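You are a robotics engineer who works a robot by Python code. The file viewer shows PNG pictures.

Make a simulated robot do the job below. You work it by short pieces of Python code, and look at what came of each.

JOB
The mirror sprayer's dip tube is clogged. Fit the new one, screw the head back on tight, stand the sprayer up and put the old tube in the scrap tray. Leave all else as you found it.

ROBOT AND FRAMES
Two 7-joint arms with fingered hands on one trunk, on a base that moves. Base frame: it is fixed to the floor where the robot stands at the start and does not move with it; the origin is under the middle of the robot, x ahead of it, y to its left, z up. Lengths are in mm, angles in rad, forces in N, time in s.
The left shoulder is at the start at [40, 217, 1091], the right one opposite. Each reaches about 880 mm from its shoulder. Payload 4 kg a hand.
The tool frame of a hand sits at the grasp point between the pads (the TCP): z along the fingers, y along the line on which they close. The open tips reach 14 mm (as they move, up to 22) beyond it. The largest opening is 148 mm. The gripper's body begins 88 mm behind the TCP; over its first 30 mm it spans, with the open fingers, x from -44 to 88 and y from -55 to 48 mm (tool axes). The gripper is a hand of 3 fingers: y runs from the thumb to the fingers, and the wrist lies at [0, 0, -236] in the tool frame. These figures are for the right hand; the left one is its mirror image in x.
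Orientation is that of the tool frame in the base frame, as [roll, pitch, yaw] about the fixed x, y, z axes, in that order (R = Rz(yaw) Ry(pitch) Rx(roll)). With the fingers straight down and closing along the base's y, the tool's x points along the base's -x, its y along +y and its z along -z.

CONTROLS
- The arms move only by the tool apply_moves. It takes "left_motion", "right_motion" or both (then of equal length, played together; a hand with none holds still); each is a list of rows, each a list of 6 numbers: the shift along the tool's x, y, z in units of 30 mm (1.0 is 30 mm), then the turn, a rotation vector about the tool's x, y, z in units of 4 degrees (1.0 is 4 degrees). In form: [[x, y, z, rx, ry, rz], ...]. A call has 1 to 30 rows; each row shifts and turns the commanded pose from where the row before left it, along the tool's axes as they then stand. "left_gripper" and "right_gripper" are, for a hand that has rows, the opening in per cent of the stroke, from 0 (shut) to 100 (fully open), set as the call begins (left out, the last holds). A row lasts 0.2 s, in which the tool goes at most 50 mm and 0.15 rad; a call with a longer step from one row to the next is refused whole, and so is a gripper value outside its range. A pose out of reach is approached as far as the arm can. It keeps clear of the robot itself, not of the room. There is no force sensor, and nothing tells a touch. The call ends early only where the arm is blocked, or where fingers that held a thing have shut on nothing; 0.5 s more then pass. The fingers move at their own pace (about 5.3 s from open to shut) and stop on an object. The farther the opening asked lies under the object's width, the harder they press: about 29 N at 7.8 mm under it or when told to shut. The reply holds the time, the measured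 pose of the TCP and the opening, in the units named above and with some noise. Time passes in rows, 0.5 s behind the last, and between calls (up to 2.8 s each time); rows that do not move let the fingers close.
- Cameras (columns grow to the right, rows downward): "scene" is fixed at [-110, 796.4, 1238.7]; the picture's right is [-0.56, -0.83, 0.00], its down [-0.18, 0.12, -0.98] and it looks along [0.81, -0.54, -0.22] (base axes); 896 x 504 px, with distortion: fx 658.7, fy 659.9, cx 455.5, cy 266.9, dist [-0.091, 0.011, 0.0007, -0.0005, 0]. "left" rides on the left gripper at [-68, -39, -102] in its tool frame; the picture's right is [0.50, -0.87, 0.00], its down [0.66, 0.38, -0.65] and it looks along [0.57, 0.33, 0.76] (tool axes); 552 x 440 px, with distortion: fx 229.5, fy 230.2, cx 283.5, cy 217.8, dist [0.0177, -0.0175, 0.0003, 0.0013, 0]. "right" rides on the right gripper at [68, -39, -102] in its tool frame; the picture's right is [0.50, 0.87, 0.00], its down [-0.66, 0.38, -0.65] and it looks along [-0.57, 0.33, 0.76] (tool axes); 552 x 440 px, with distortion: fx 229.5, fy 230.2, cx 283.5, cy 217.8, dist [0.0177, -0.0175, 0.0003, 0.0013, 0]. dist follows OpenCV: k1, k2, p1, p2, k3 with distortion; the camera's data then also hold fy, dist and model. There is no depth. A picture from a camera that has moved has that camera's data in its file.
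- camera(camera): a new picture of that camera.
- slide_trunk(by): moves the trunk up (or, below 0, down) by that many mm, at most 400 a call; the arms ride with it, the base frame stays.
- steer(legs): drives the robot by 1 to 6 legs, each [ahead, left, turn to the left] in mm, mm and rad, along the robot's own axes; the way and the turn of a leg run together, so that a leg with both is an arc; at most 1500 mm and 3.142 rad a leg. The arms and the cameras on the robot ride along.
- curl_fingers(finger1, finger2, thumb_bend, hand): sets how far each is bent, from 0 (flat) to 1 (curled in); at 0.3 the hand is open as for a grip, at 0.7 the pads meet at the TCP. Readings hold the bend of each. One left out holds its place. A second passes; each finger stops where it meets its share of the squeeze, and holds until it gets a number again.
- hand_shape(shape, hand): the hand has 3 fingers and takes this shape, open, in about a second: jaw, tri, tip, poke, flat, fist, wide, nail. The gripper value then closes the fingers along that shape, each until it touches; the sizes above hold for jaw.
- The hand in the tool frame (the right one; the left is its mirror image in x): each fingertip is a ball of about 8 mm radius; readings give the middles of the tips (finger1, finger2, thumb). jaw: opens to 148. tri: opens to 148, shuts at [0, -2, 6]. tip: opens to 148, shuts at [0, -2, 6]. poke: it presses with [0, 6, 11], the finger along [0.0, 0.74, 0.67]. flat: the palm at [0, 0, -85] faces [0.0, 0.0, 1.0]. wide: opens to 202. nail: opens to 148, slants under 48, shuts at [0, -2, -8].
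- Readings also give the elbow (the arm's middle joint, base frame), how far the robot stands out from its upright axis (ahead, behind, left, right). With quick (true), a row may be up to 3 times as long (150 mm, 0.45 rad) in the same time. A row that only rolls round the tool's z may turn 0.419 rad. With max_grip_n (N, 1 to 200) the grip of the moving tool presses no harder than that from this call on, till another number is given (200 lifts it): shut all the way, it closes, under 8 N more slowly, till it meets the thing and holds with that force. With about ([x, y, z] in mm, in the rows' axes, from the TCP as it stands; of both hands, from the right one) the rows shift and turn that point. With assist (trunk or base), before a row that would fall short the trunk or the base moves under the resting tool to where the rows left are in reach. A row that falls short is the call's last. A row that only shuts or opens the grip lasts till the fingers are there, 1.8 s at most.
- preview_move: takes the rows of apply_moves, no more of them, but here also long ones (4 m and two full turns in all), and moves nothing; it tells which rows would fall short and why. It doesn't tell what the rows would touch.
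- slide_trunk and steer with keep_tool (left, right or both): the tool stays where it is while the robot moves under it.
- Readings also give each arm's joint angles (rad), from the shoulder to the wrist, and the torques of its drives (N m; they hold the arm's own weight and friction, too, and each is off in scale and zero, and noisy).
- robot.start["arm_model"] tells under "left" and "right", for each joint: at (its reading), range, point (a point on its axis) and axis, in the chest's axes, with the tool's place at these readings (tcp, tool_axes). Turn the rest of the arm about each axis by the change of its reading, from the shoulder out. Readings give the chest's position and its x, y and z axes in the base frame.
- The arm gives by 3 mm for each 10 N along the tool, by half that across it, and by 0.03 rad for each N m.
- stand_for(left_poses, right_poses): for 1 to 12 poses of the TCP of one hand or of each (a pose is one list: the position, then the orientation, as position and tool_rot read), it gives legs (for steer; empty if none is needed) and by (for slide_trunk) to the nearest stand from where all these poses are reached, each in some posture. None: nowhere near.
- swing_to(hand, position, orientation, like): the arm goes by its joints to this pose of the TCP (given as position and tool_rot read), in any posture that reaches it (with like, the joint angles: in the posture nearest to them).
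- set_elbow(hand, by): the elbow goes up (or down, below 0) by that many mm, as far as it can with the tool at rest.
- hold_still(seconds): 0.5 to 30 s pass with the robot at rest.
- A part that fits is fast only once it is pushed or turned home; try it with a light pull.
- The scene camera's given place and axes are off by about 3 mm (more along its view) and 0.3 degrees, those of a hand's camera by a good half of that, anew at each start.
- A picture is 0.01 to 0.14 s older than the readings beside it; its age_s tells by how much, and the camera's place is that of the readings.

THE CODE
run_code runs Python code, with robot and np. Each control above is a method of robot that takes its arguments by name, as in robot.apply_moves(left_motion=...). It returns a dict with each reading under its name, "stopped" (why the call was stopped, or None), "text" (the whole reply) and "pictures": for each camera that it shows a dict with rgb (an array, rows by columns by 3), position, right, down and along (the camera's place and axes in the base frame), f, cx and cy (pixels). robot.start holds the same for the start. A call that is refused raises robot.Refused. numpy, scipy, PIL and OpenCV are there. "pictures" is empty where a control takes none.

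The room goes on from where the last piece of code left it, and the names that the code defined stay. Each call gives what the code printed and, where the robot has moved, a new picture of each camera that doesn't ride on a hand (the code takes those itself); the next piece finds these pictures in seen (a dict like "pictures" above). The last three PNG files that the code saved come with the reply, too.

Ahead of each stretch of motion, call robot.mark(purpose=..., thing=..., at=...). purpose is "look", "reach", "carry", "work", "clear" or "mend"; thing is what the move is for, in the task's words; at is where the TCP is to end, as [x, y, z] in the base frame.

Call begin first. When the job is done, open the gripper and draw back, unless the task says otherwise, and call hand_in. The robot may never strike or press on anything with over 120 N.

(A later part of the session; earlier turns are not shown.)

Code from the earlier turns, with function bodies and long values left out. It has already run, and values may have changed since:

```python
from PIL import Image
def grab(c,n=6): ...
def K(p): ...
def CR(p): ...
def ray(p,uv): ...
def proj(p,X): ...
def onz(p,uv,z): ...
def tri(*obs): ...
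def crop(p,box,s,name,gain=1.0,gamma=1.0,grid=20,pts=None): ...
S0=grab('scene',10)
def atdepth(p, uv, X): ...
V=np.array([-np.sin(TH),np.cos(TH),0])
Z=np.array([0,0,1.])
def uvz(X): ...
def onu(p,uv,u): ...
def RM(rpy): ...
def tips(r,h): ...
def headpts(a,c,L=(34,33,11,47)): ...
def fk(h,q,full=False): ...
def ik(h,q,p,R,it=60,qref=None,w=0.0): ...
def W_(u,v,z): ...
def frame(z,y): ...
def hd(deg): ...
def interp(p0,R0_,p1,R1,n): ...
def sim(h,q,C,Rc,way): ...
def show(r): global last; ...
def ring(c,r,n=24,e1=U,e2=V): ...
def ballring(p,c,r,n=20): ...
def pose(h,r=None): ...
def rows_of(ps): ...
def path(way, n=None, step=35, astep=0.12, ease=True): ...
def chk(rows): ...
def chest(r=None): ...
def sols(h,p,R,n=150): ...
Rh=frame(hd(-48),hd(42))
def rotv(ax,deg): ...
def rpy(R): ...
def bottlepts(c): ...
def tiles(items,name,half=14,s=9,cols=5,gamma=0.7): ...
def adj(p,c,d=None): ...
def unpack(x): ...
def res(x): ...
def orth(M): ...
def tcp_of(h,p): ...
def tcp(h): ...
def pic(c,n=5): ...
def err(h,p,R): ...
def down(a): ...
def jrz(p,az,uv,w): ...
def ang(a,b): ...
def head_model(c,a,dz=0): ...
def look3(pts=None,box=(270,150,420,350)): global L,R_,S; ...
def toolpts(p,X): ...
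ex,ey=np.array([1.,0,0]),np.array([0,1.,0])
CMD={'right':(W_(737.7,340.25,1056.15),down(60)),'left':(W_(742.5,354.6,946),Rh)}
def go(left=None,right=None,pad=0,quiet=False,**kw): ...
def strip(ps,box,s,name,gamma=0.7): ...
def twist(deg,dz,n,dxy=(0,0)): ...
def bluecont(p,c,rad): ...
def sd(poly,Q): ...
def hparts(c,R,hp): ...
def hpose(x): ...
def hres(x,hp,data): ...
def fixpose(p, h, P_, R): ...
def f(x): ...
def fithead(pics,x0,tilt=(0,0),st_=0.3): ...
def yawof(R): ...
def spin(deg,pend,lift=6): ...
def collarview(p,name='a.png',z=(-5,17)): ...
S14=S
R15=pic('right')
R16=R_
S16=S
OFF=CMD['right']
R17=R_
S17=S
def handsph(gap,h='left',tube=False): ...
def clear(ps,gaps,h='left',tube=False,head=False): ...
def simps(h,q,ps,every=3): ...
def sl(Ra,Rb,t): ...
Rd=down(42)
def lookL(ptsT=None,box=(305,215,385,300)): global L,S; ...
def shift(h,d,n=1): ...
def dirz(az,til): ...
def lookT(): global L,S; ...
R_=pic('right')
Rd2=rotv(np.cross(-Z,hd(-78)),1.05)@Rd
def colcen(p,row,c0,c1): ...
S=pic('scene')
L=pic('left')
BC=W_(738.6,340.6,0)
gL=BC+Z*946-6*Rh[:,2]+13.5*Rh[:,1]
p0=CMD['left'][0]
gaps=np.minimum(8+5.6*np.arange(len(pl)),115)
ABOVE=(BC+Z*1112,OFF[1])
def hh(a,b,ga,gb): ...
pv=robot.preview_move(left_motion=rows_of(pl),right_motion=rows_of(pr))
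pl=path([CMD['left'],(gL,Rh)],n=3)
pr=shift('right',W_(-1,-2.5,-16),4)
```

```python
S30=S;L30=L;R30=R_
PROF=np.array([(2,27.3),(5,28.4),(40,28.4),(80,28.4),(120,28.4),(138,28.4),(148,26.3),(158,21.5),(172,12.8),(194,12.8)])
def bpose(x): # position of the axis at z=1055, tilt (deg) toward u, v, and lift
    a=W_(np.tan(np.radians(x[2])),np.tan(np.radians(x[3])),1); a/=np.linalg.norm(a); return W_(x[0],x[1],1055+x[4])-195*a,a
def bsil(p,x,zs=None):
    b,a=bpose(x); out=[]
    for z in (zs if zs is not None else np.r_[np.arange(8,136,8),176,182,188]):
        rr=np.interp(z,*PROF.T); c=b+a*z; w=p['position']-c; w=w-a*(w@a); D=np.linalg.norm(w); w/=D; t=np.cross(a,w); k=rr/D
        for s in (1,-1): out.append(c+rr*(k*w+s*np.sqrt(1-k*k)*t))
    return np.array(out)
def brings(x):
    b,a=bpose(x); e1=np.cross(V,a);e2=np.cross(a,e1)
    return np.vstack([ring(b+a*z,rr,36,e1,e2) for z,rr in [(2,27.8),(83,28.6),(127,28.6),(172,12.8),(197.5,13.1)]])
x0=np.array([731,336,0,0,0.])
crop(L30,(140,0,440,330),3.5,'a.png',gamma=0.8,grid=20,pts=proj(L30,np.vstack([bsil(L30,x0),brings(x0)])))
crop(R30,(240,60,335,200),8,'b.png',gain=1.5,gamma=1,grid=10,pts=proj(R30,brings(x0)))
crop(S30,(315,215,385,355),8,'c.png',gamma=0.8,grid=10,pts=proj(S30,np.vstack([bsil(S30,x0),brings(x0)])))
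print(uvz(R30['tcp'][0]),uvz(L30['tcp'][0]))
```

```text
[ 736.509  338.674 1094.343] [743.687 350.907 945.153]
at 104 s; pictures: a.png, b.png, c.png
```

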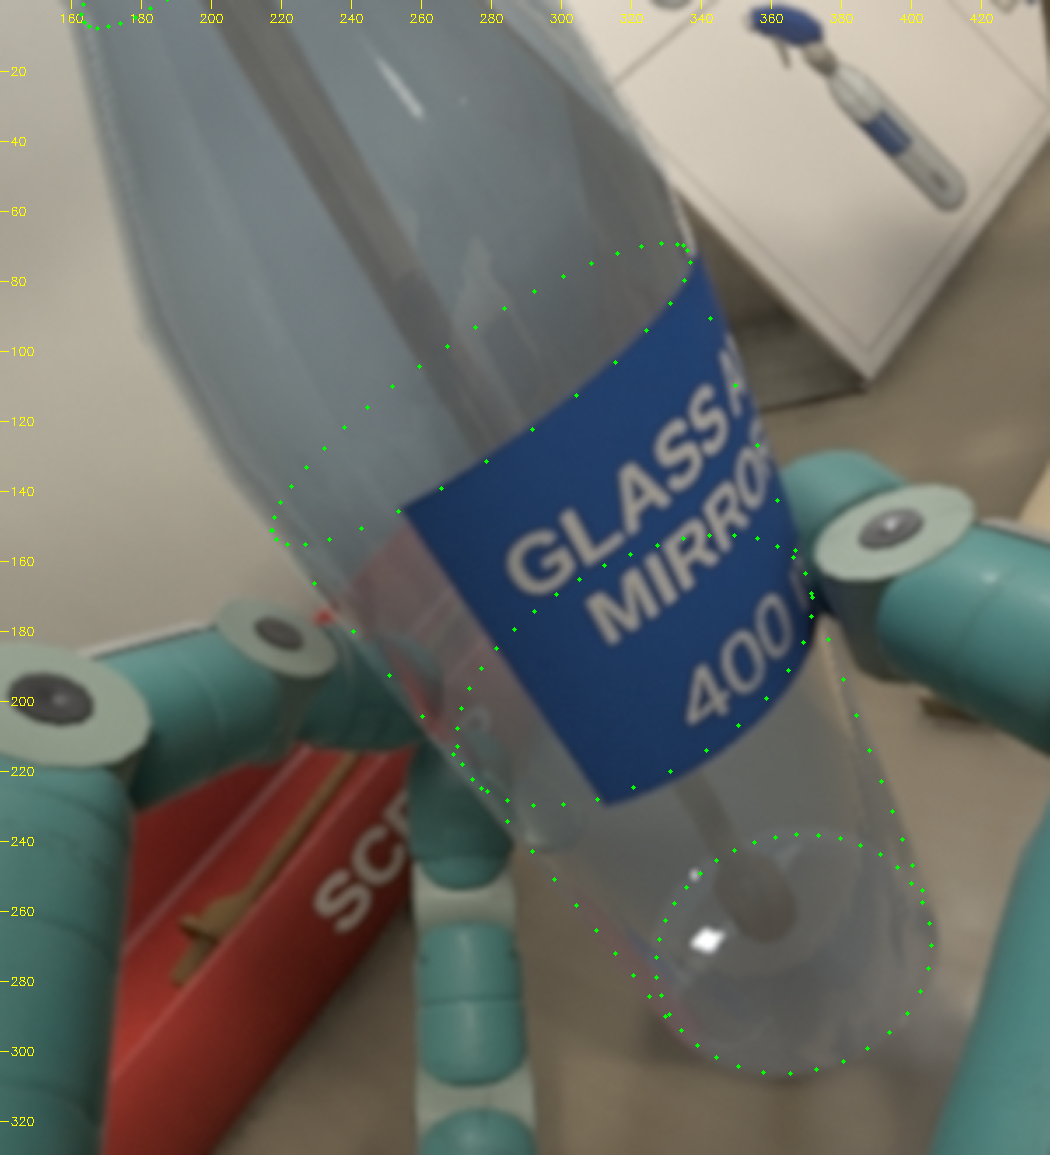

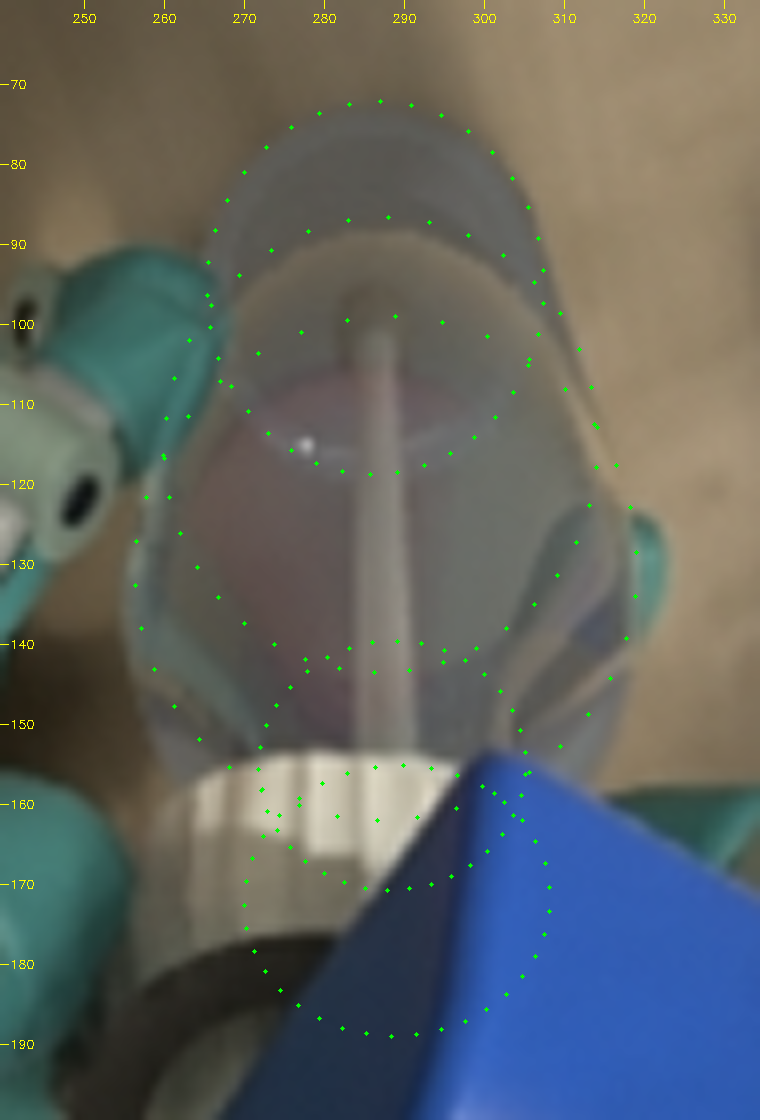

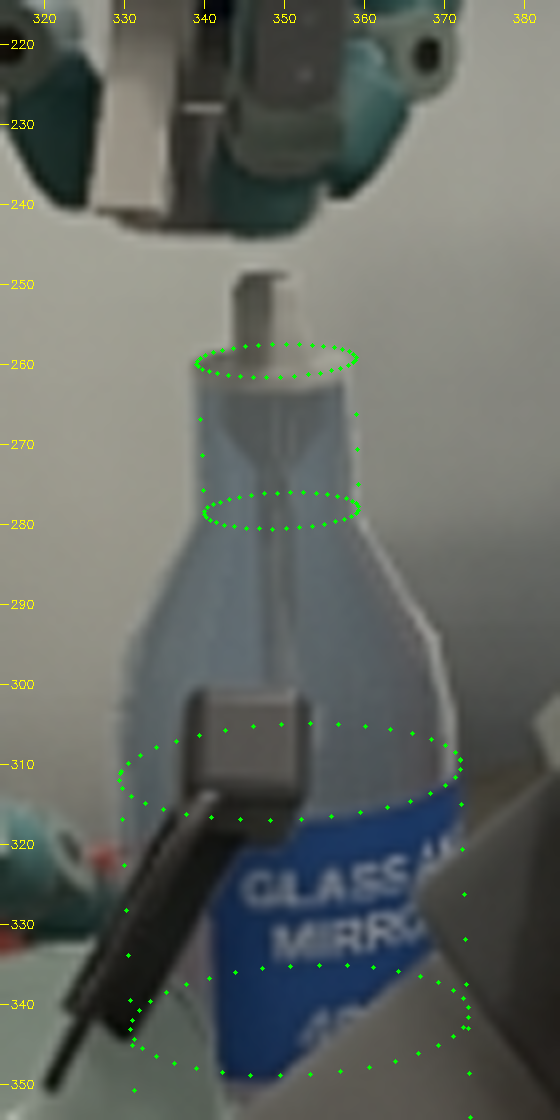

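```python
robot.mark(purpose='carry',thing='sprayer head',at=W_(730,335,1061).round().tolist())
r=go(right=shift('right',W_(-7.4,-3.8,-1),2))
S=pic('scene');R_=pic('right')
def collarT(e,zs=(-5,17)): return np.vstack([ring([e[0],e[1],z],17.5,36,ex,ey) for z in zs])
e=np.array([0.3,-2.1]); dzf=uvz(R_['tcp'][0])[2]-1057
pts=toolpts(R_,np.vstack([collarT(e),ring([e[0],e[1],dzf],13.1,36,ex,ey)]))
crop(R_,(235,115,335,215),10,'b.png',gain=1.2,gamma=1,grid=10,pts=proj(R_,pts))
crop(S,(310,205,385,290),12,'c.png',gamma=0.8,grid=10,pts=proj(S,pts))
```

```text
t 105.3 stopped None
left [685.8, 453.7, 946.6] uvz [743.5 351.3 946.6] [-0.373, 1.571, -1.072] gap 59.6
   q [0.368, 0.923, -0.789, 2.028, -2.515, 0.002, -1.307] tau [10.02, 8.43, 5.78, 2.36, -0.14, -0.46, 0.18] elb [378. 715. 964.]
   tips [[-8.0, 14.4, 0.1], [11.4, 13.5, 0.6], [-0.3, -50.2, 5.8]]
right [676.1, 434.6, 1093.5] uvz [ 731.1  333.8 1093.5] [-3.141, 0.0, -0.711] gap 33.0
   q [1.97, -0.145, -1.712, 1.084, -1.754, 1.927, -0.15] tau [18.68, 2.99, 4.21, -2.04, 0.14, 0.09, 0.08] elb [ 598.   87. 1317.]
   tips [[18.0, 10.0, 4.5], [-17.0, 8.9, 5.1], [0.7, -24.9, 5.6]]
base [194.8, 251.5, 0.126] chest [198.4, 257.1, 1179.7]
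right dev [ 0.5 -0.5 -1.8] [ 0.08 -0.05  0.09]
left dev [-1.1 -3.  -0.2] [ 0.04 -0.01 -0.15]
!! ["right joints allow a turn about the tool's z of: [3.491, -2.793]"]
at 105 s; pictures: scene, b.png, c.png
```

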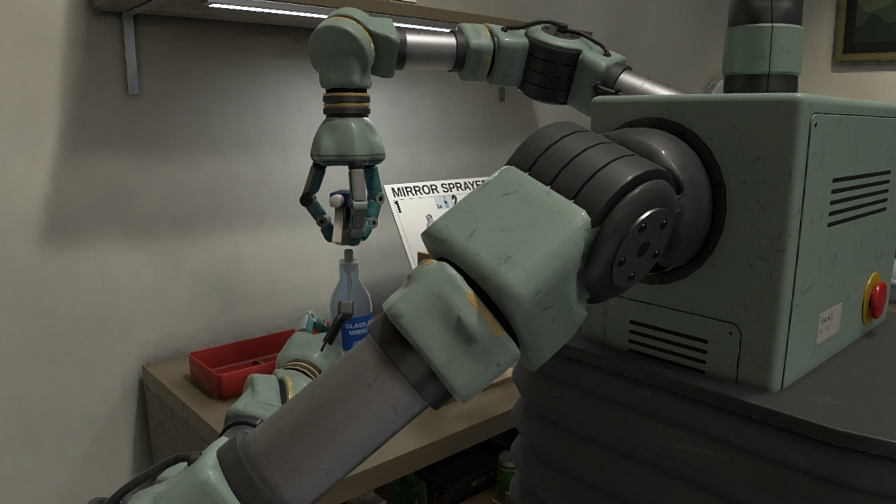

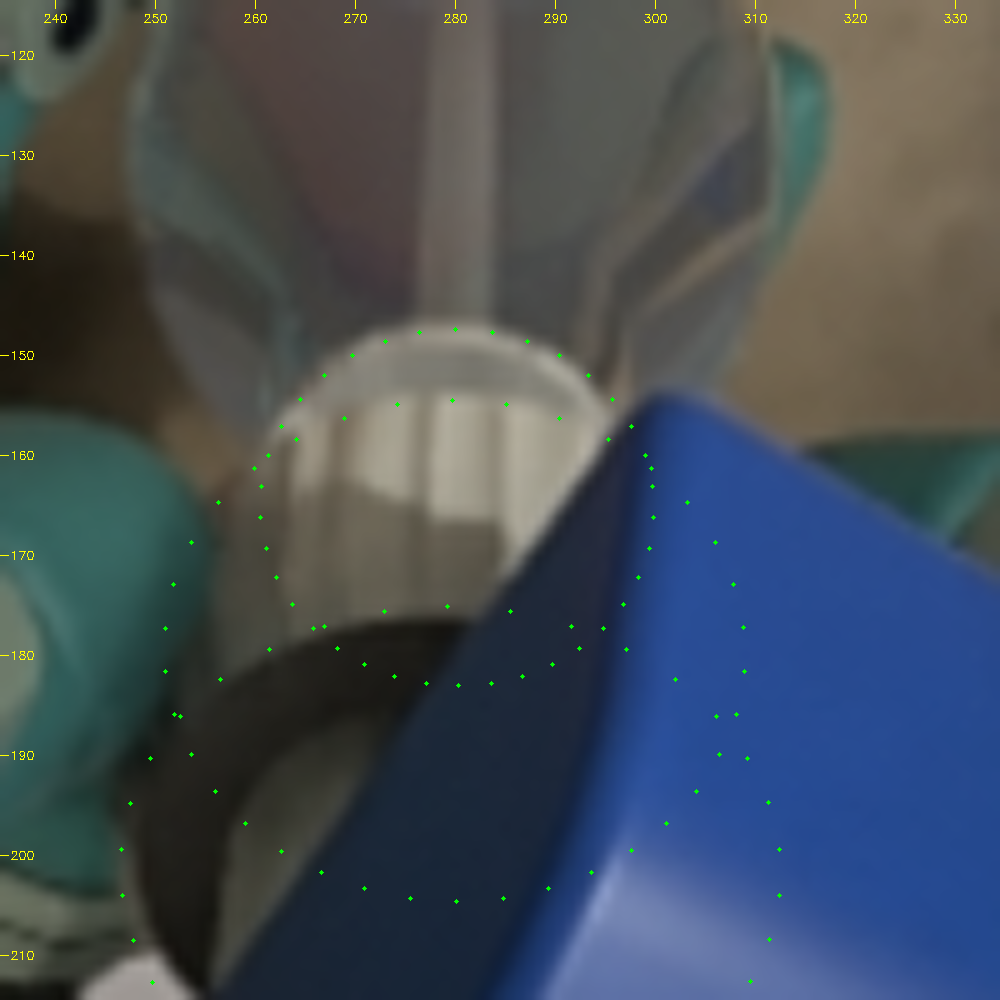

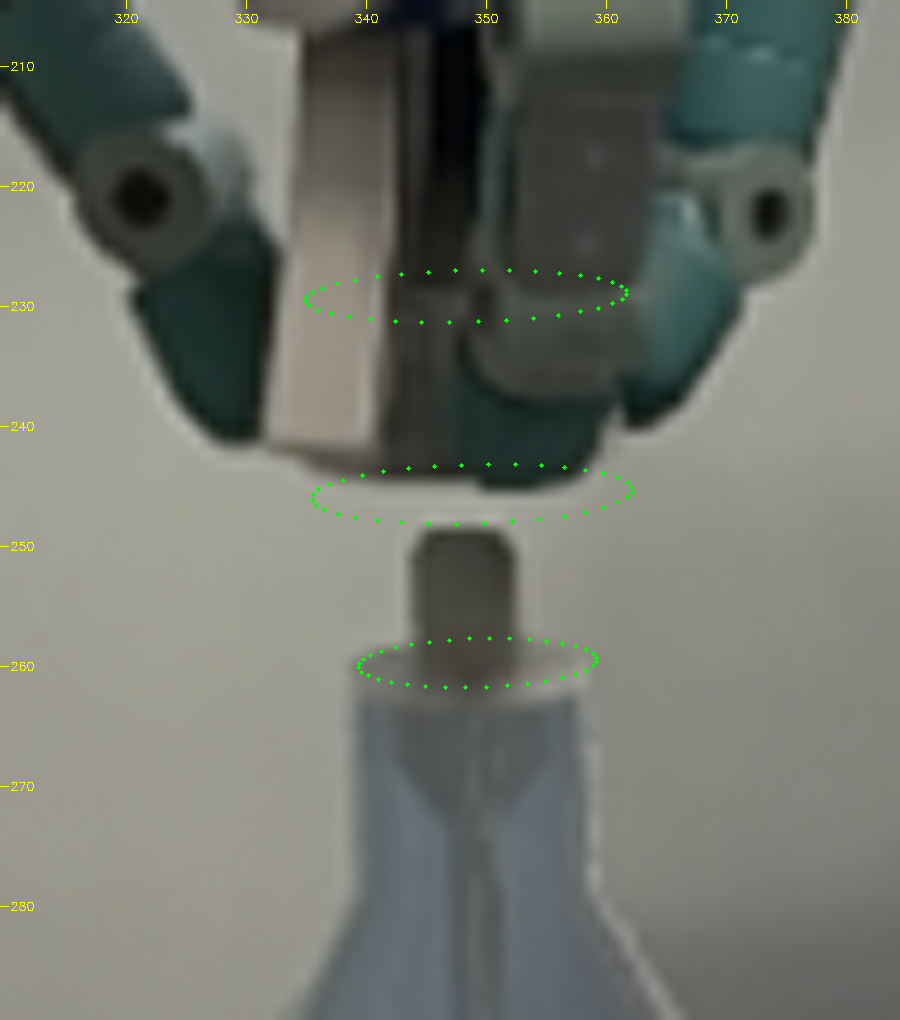

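```python
S31=S;R31=R_
def rims(Sp,Rp,rowc,rowf,colc,uvc,uvf,cen):
    near=cen+17*hd(148); zc=atdepth(Sp,(colc,rowc),near)[2]; zf=atdepth(Sp,(colc,rowf),cen+13*hd(148))[2]
    dv=Rp['position']-Rp['tcp'][0]; dv[2]=0; dv/=np.linalg.norm(dv)
    c=onz(Rp,uvc,zc+0.7)-17.4*dv; f=onz(Rp,uvf,zf+0.3)-13.1*dv
    print('zc',zc.round(1),'zf',zf.round(1),'tcp',uvz(Rp['tcp'][0]),'collar',uvz(c),'flange',uvz(f),'flange-collar toward cam',((f-c)@dv).round(2))
rims(S17,R17,226.6,262.9,344,(279,153),(281,132.3),W_(734,339,1060))
rims(S31,R31,244.3,263.4,347,(279.5,153.6),(279,146.7),W_(731,337,1060))
for p,nm in [(R16,'16'),(R15,'15')]: print(nm,uvz(p['tcp'][0]))
strip([R15,R16,R17,R31],(245,120,310,215),5,'a.png',gamma=0.8)
strip([S16,S17,S31],(322,205,372,285),9,'b.png',gamma=0.6)
```

```text
zc 1104.3 zf 1055.9 tcp [ 733.183  336.804 1116.973] collar [ 738.316  337.278 1105.015] flange [ 734.87   337.848 1056.151] flange-collar toward cam -3.44
zc 1081.4 zf 1055.4 tcp [ 730.18   333.729 1092.976] collar [ 735.385  333.848 1082.088] flange [ 732.144  335.735 1055.659] flange-collar toward cam -3.68
16 [ 732.336  335.009 1062.766]
15 [ 733.658  339.631 1058.386]
at 105 s; pictures: a.png, b.png
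```

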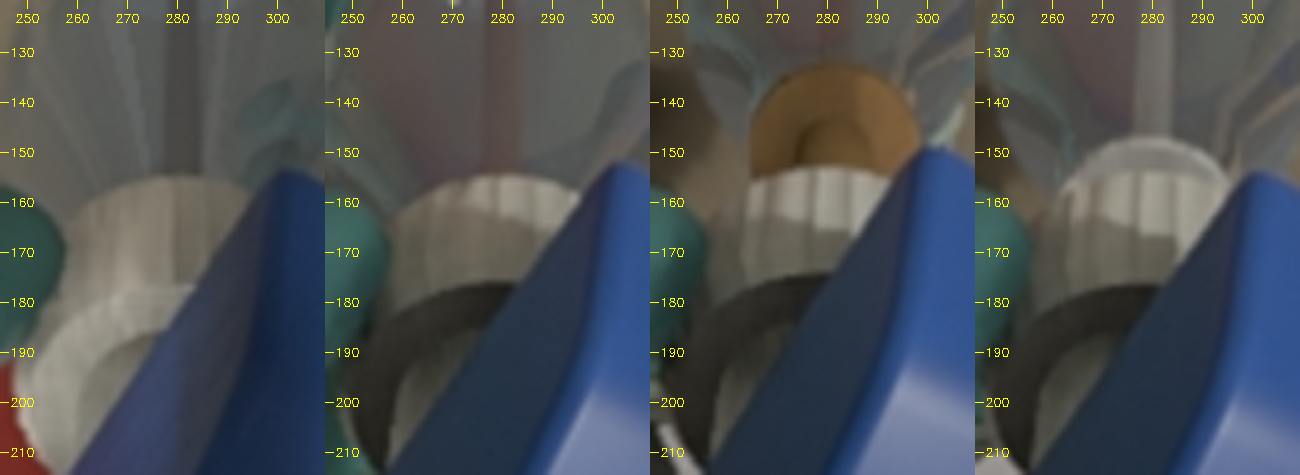

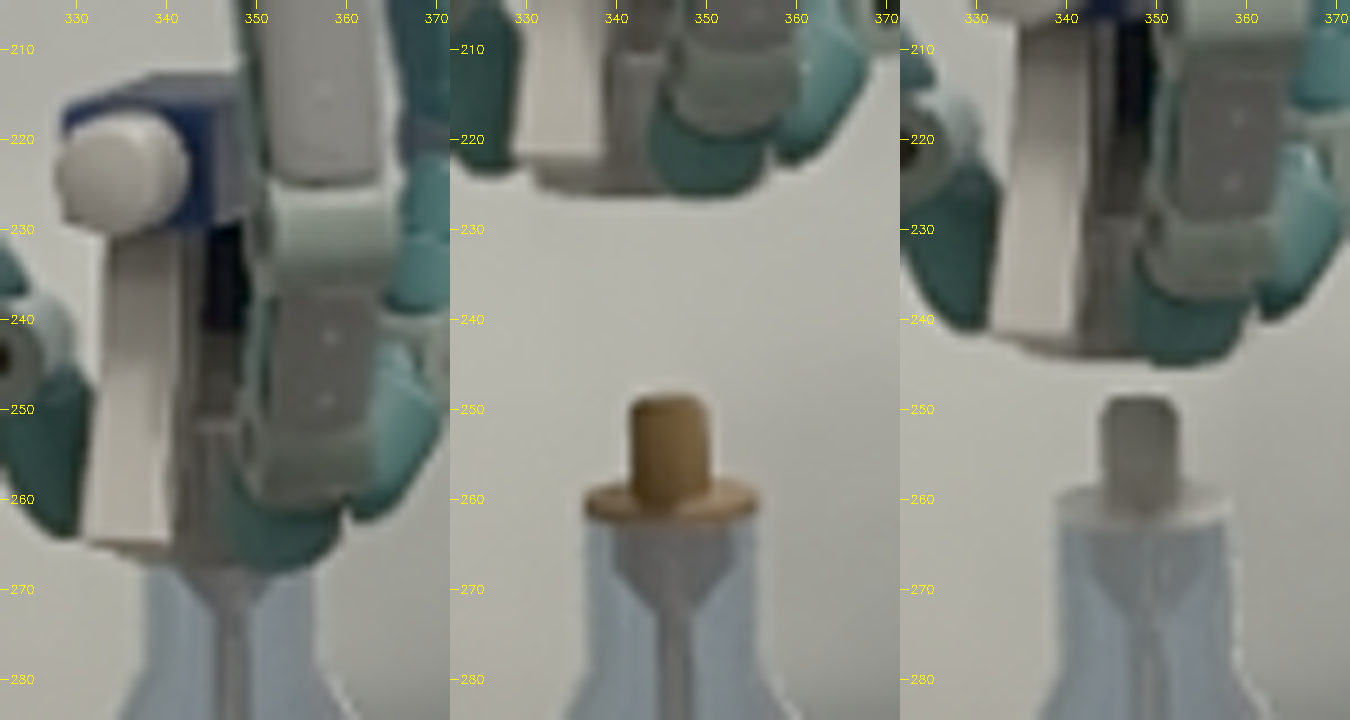

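```python
ECC=np.array([0.6,-2.5,0])
p0,Rr=CMD['right']; p0=p0+2.9*hd(155)
r=go(right=[CMD['right']]+[(p0-Z*z,Rr) for z in (4,11,17,22,26,29)])
S32=pic('scene')
if r['left_joint torques'][5]>-0.9 and r['right_position'][2]<CMD['right'][0][2]+1.5:
    r=go(right=shift('right',-Z*7,3))
look3()
strip([S16,S32,S],(315,205,385,325),6,'a.png',gamma=0.6)
strip([R31,R_],(200,100,370,340),3,'c.png')
```

```text
t 107.1 stopped None
left [685.7, 453.6, 946.6] uvz [743.3 351.2 946.6] [2.065, 1.57, 1.368] gap 59.1
   q [0.368, 0.923, -0.789, 2.028, -2.515, 0.002, -1.309] tau [9.75, 7.97, 6.14, 2.22, -0.13, -0.41, 0.18] elb [378. 715. 964.]
   tips [[-8.7, 15.0, -0.2], [11.1, 13.8, 0.5], [-0.3, -50.2, 5.8]]
right [670.8, 434.6, 1066.3] uvz [ 725.9  334.6 1066.3] [3.141, 0.0, -0.711] gap 33.0
   q [1.92, -0.129, -1.716, 1.15, -1.775, 1.869, -0.077] tau [18.22, 2.97, 4.69, -1.67, 0.0, 0.1, 0.09] elb [ 602.   78. 1300.]
   tips [[18.0, 10.0, 4.5], [-17.0, 8.9, 5.1], [0.7, -24.9, 5.6]]
base [194.9, 251.5, 0.126] chest [198.4, 257.1, 1179.7]
right dev [-1.3 -0.7  0.4] [0.02 0.03 0.14]
left dev [-1.2 -3.1 -0.1] [ 0.06 -0.03 -0.09]
!! ["right joints allow a turn about the tool's z of: [3.142, -2.793]"]
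t 108.3 stopped None
left [685.7, 453.6, 946.7] uvz [743.3 351.2 946.7] [1.661, 1.57, 0.965] gap 59.1
   q [0.368, 0.923, -0.789, 2.028, -2.515, 0.0, -1.307] tau [10.24, 8.02, 5.61, 2.4, -0.1, -0.49, 0.22] elb [378. 715. 964.]
   tips [[-8.7, 15.0, -0.2], [11.1, 13.8, 0.5], [-0.3, -50.2, 5.8]]
right [672.2, 435.6, 1061.2] uvz [ 727.4  335.4 1061.2] [-3.141, 0.0, -0.711] gap 33.1
   q [1.911, -0.133, -1.717, 1.15, -1.778, 1.862, -0.07] tau [17.66, 1.46, 4.16, -1.45, 0.16, 0.07, 0.01] elb [ 608.   80. 1298.]
   tips [[18.0, 10.0, 4.5], [-17.0, 8.9, 5.1], [0.7, -24.9, 5.6]]
base [194.9, 251.5, 0.126] chest [198.2, 256.9, 1179.7]
right dev [-0.4 -0.   1.8] [ 0.07 -0.03  0.1 ]
left dev [-1.2 -3.1 -0.1] [ 0.06 -0.05 -0.06]
!! ["right joints allow a turn about the tool's z of: [3.142, -2.793]"]
at 108 s; pictures: scene, b.png, a.png, c.png
```

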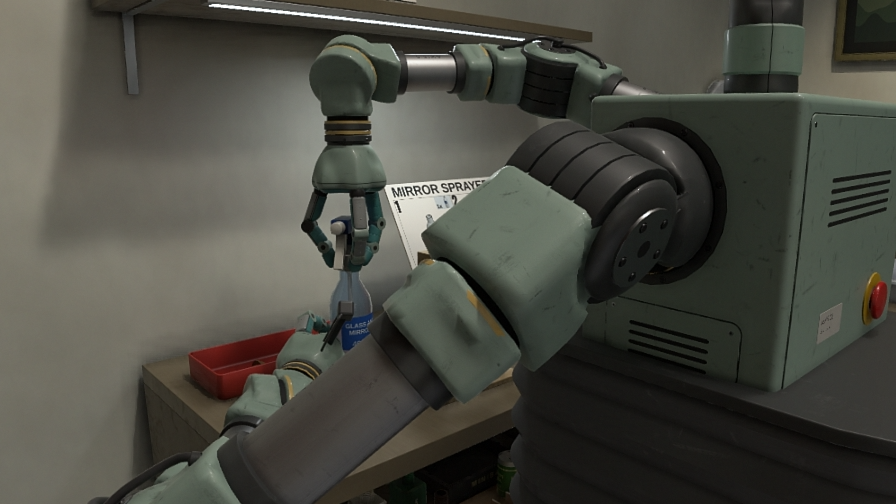

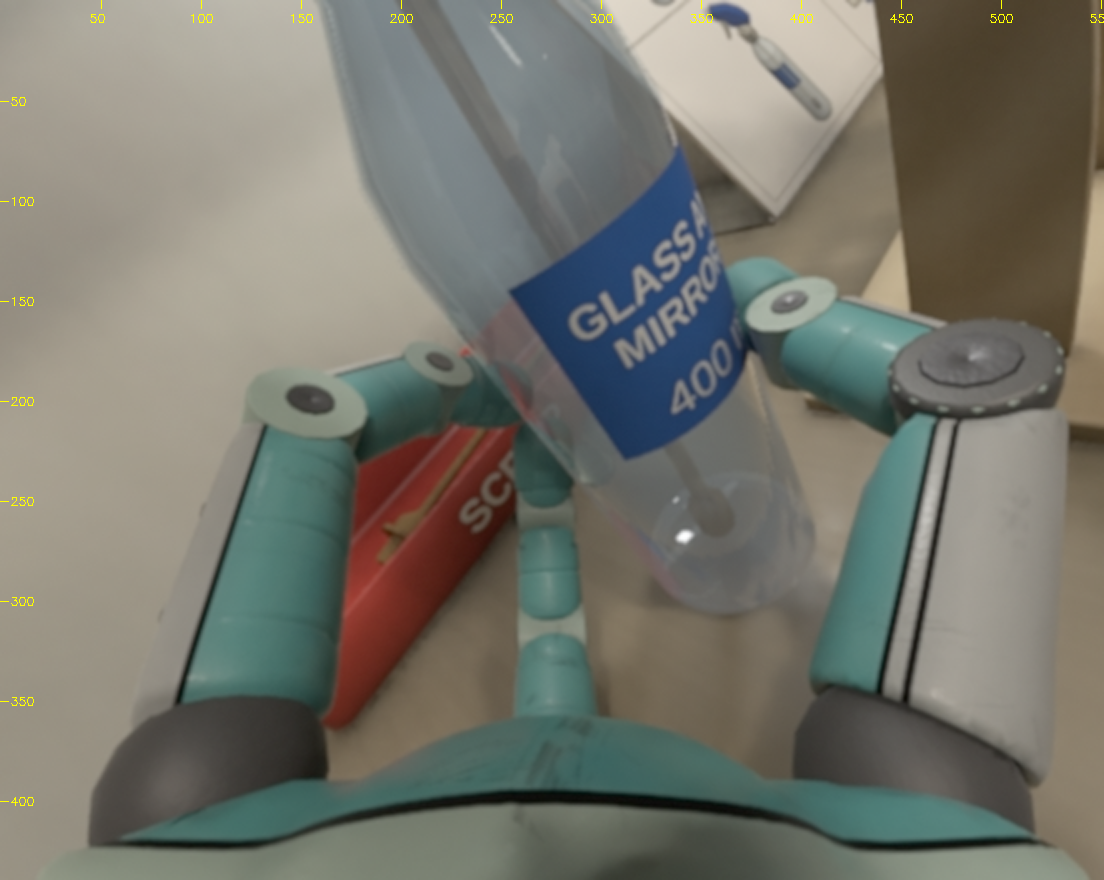

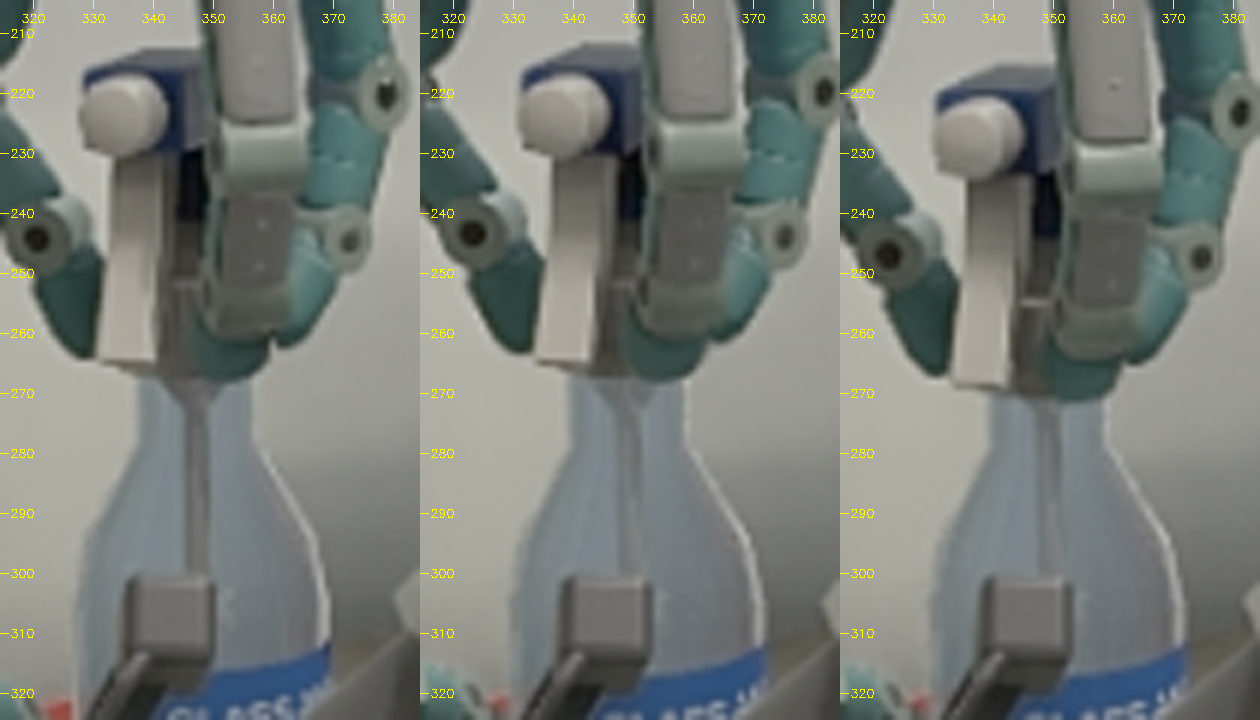

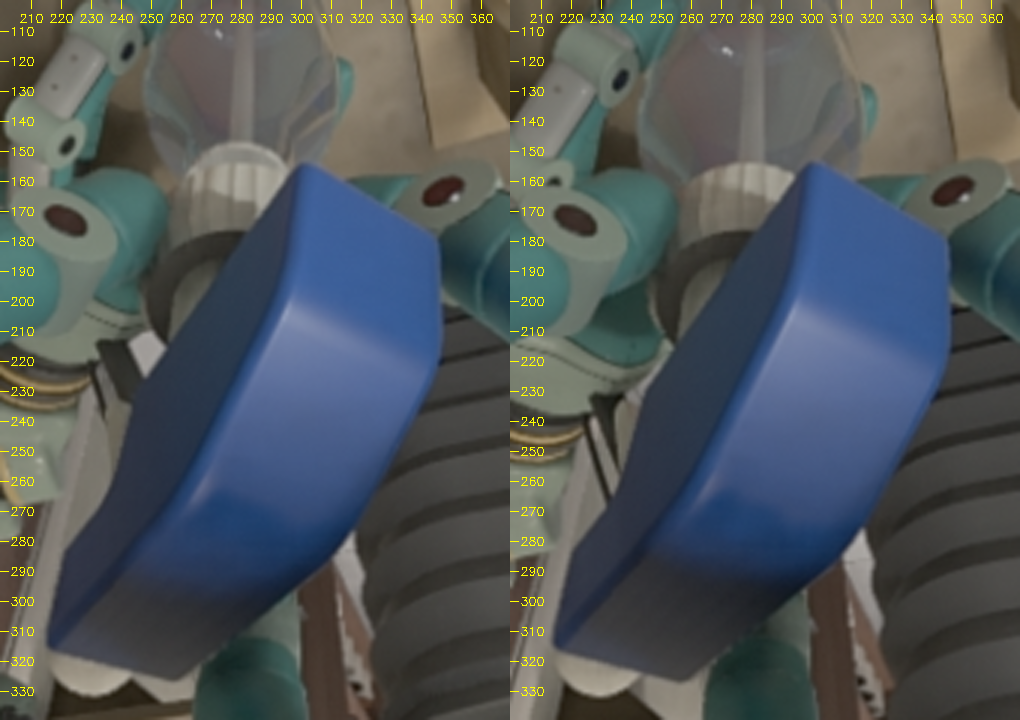

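```python
S33=S;R33=R_;L33=L
def screw(deg,dz,n,dxy=(0,0)):
    while True:
        try: return go(right=twist(deg,dz,n,dxy))
        except robot.Refused as ex_:
            print('refused',n,ex_); n+=2
            if n>30: raise
robot.mark(purpose='work',thing='sprayer head',at=W_(730,336,1057).round().tolist())
r=screw(-163,-2.6,11)
def after(Sa,Ra,La):
    look3()
    strip([S0,Sa,S],(310,205,385,325),6,'a.png',gamma=0.6)
    Image.fromarray((255*(np.vstack([np.hstack([Ra['rgb'],La['rgb']]),np.hstack([R_['rgb'],L['rgb']])])/255)**0.7).astype(np.uint8)).save('b.png')
    collarview(R_,'c.png')
after(S33,R33,L33)
```

```text
t 111.1 stopped None
left [687.2, 454.1, 945.8] uvz [744.9 351.5 945.8] [1.379, 1.569, 0.679] gap 59.4
   q [0.374, 0.925, -0.794, 2.026, -2.513, -0.002, -1.306] tau [9.32, 8.8, 6.44, 1.33, -0.12, -0.08, 0.17] elb [378. 715. 967.]
   tips [[-10.0, 13.0, 0.8], [11.7, 12.5, 0.1], [0.0, -50.9, 5.3]]
right [675.7, 439.2, 1059.8] uvz [ 731.4  338.4 1059.8] [3.139, 0.002, 2.737] gap 33.2
   q [1.808, -0.141, -1.545, 1.117, -2.046, 2.04, 2.695] tau [16.16, 1.68, 4.01, -0.5, 0.11, 0.54, 0.24] elb [ 615.   82. 1264.]
   tips [[18.0, 9.1, 3.8], [-17.0, 9.8, 5.3], [0.7, -24.9, 5.6]]
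base [194.9, 251.5, 0.126] chest [197.4, 256.2, 1179.8]
right dev [ 0.6 -0.5  2.8] [ 0.09 -0.22  0.58]
left dev [-0.3 -3.2 -0.5] [ 0.06 -0.09 -0.23]
!! ["right joints allow a turn about the tool's z of: [0.349, -5.76]"]
at 111 s; pictures: scene, a.png, b.png, c.png
```

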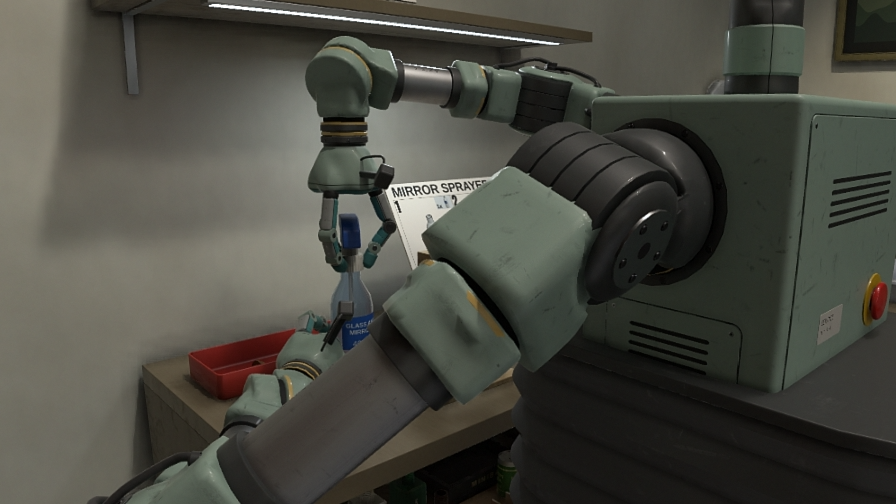

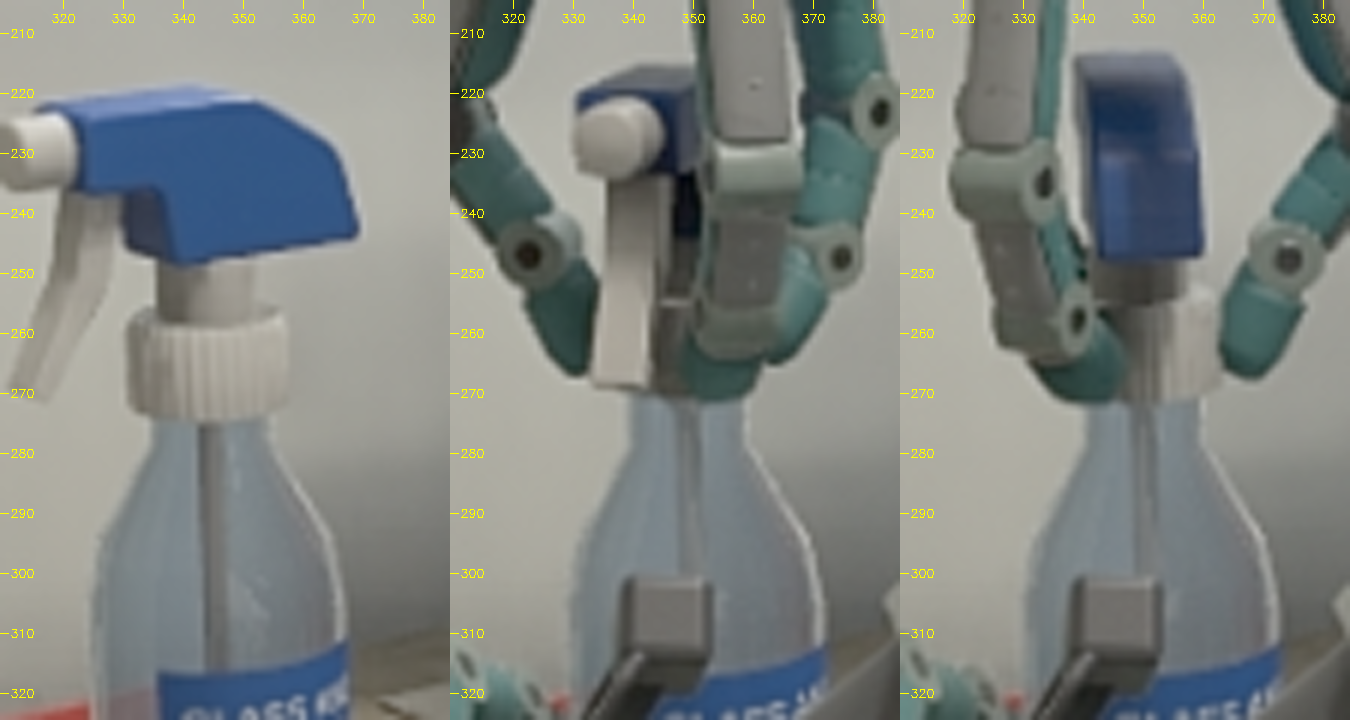

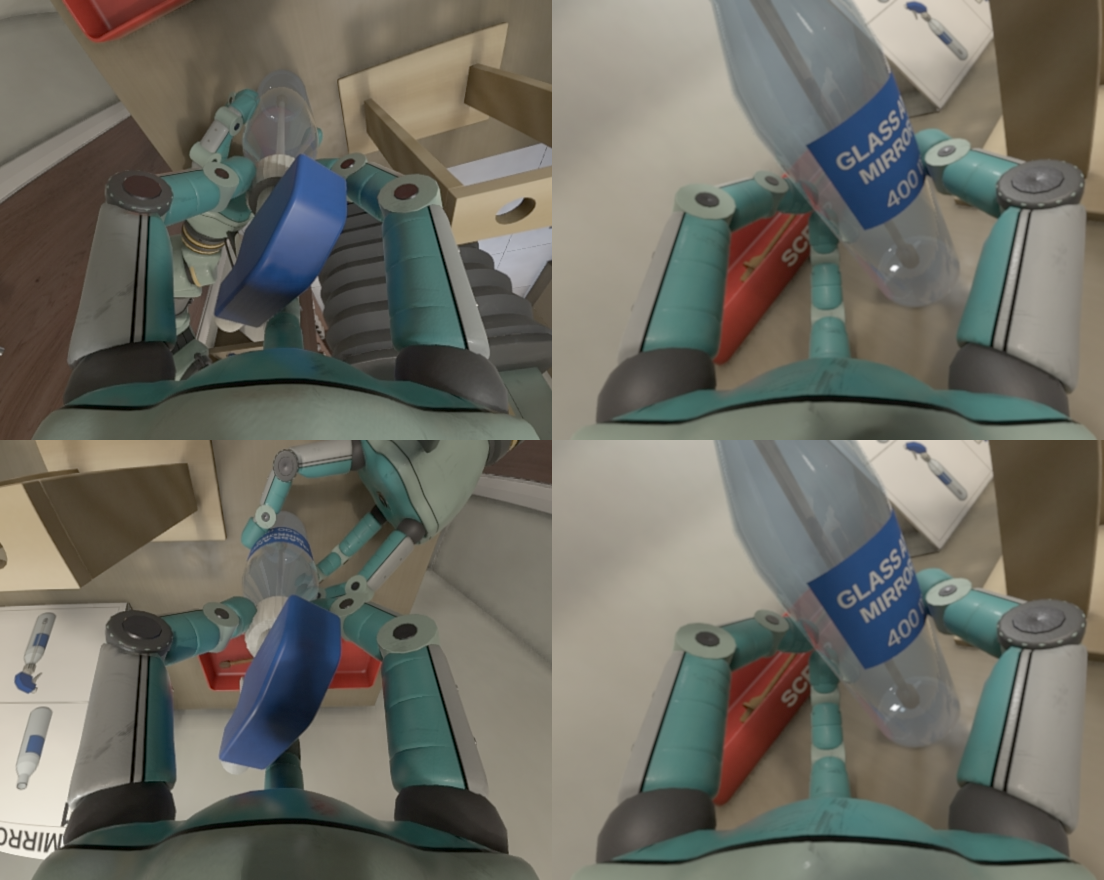

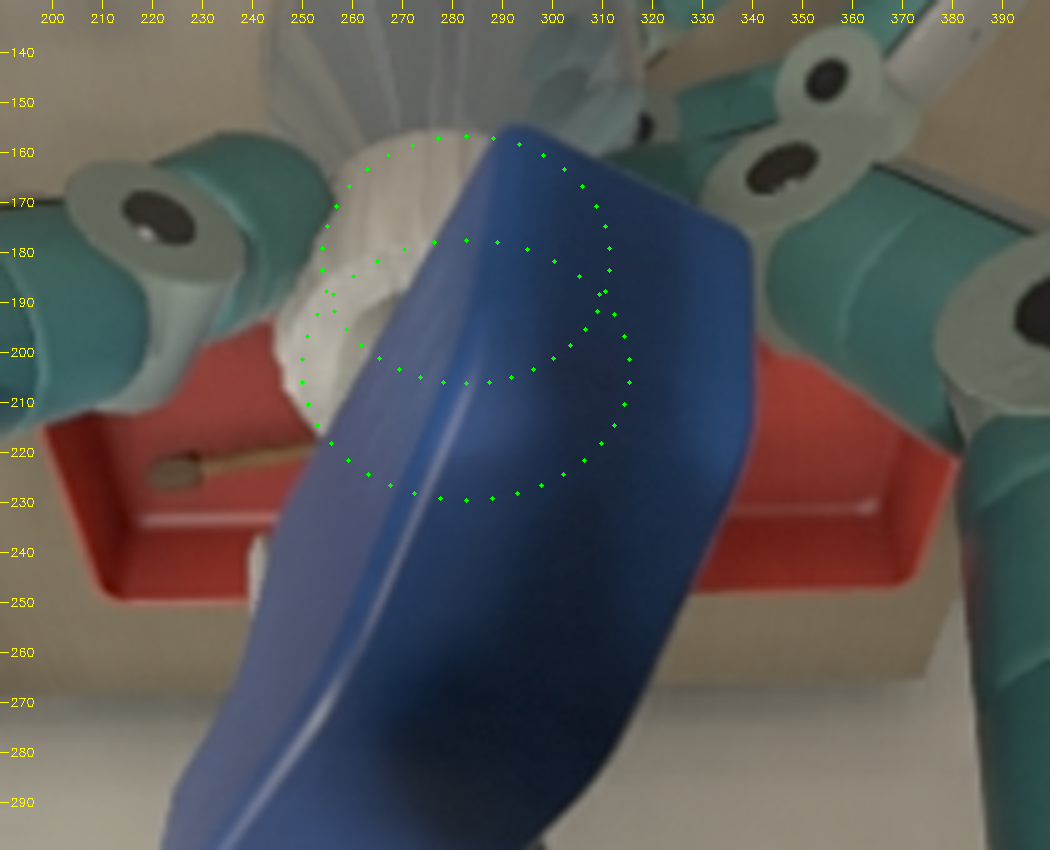

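```python
S34=S;R34=R_;L34=L
robot.mark(purpose='reach',thing='sprayer head',at=W_(731,337,1060).round().tolist())
r=go(right=twist(0,2.5,1),pad=3,right_gripper=80)
S35=pic('scene');R35=pic('right');L35=pic('left')
if r['right_finger_gap']>95:
    ps=spin(305,W_(731.3,337.0,1059.6)); r=go(right=ps)
look3()
strip([S14,S35,S],(310,205,385,325),6,'a.png',gamma=0.6)
collarview(R35,'b.png');collarview(R_,'c.png')
```

```text
t 112.5 stopped None
left [686.9, 453.8, 946.1] uvz [744.6 351.3 946.1] [-1.648, 1.569, -2.344] gap 58.3
   q [0.37, 0.925, -0.791, 2.026, -2.513, 0.0, -1.306] tau [9.62, 8.7, 5.75, 2.0, -0.23, -0.3, 0.05] elb [382. 717. 965.]
   tips [[-7.2, 14.5, -0.7], [8.1, 16.0, -0.3], [-0.5, -48.7, 6.0]]
right [678.1, 439.2, 1057.7] uvz [ 733.8  338.1 1057.7] [-3.139, 0.0, 2.724] gap 110.0
   q [1.808, -0.143, -1.546, 1.114, -2.044, 2.044, 2.702] tau [18.94, 1.34, 5.52, -0.53, -0.02, 0.04, 0.12] elb [ 613.   83. 1261.]
   tips [[57.1, 32.6, 5.7], [-57.0, 32.5, 5.9], [0.4, -67.5, 6.1]]
base [194.8, 251.5, 0.126] chest [197.9, 256.4, 1179.7]
right dev [ 1.6 -0.8 -1.2] [-0.13  0.02 -0.12]
left dev [-0.3 -3.  -0.5] [-0.05  0.07 -0.06]
!! ["right joints allow a turn about the tool's z of: [0.349, -5.76]"]
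t 116.2 stopped None
left [687.0, 453.9, 946.1] uvz [744.7 351.4 946.1] [-1.608, 1.569, -2.305] gap 58.4
   q [0.37, 0.925, -0.791, 2.026, -2.513, 0.0, -1.306] tau [9.36, 8.71, 5.76, 2.2, -0.22, -0.4, 0.1] elb [382. 717. 965.]
   tips [[-6.9, 15.6, -1.3], [8.1, 16.2, -0.9], [-0.5, -48.7, 6.0]]
right [676.4, 438.4, 1059.3] uvz [ 732.   337.5 1059.3] [-3.141, 0.002, 1.768] gap 116.1
   q [1.951, -0.154, -1.799, 1.115, -1.67, 1.801, -2.564] tau [18.47, 1.34, 4.41, -1.91, 0.14, -0.01, 0.06] elb [ 603.   85. 1304.]
   tips [[58.2, 33.5, 6.6], [-58.4, 33.9, 6.3], [0.6, -66.7, 6.7]]
base [194.8, 251.5, 0.126] chest [197.9, 256.5, 1179.9]
right dev [ 1.2 -0.3 -0.6] [-0.12  0.08  0.08]
left dev [-0.2 -3.  -0.5] [-0.05  0.06 -0.09]
!! ["right joints allow a turn about the tool's z of: [5.934, -0.349]"]
at 116 s; pictures: scene, a.png, b.png, c.png
```

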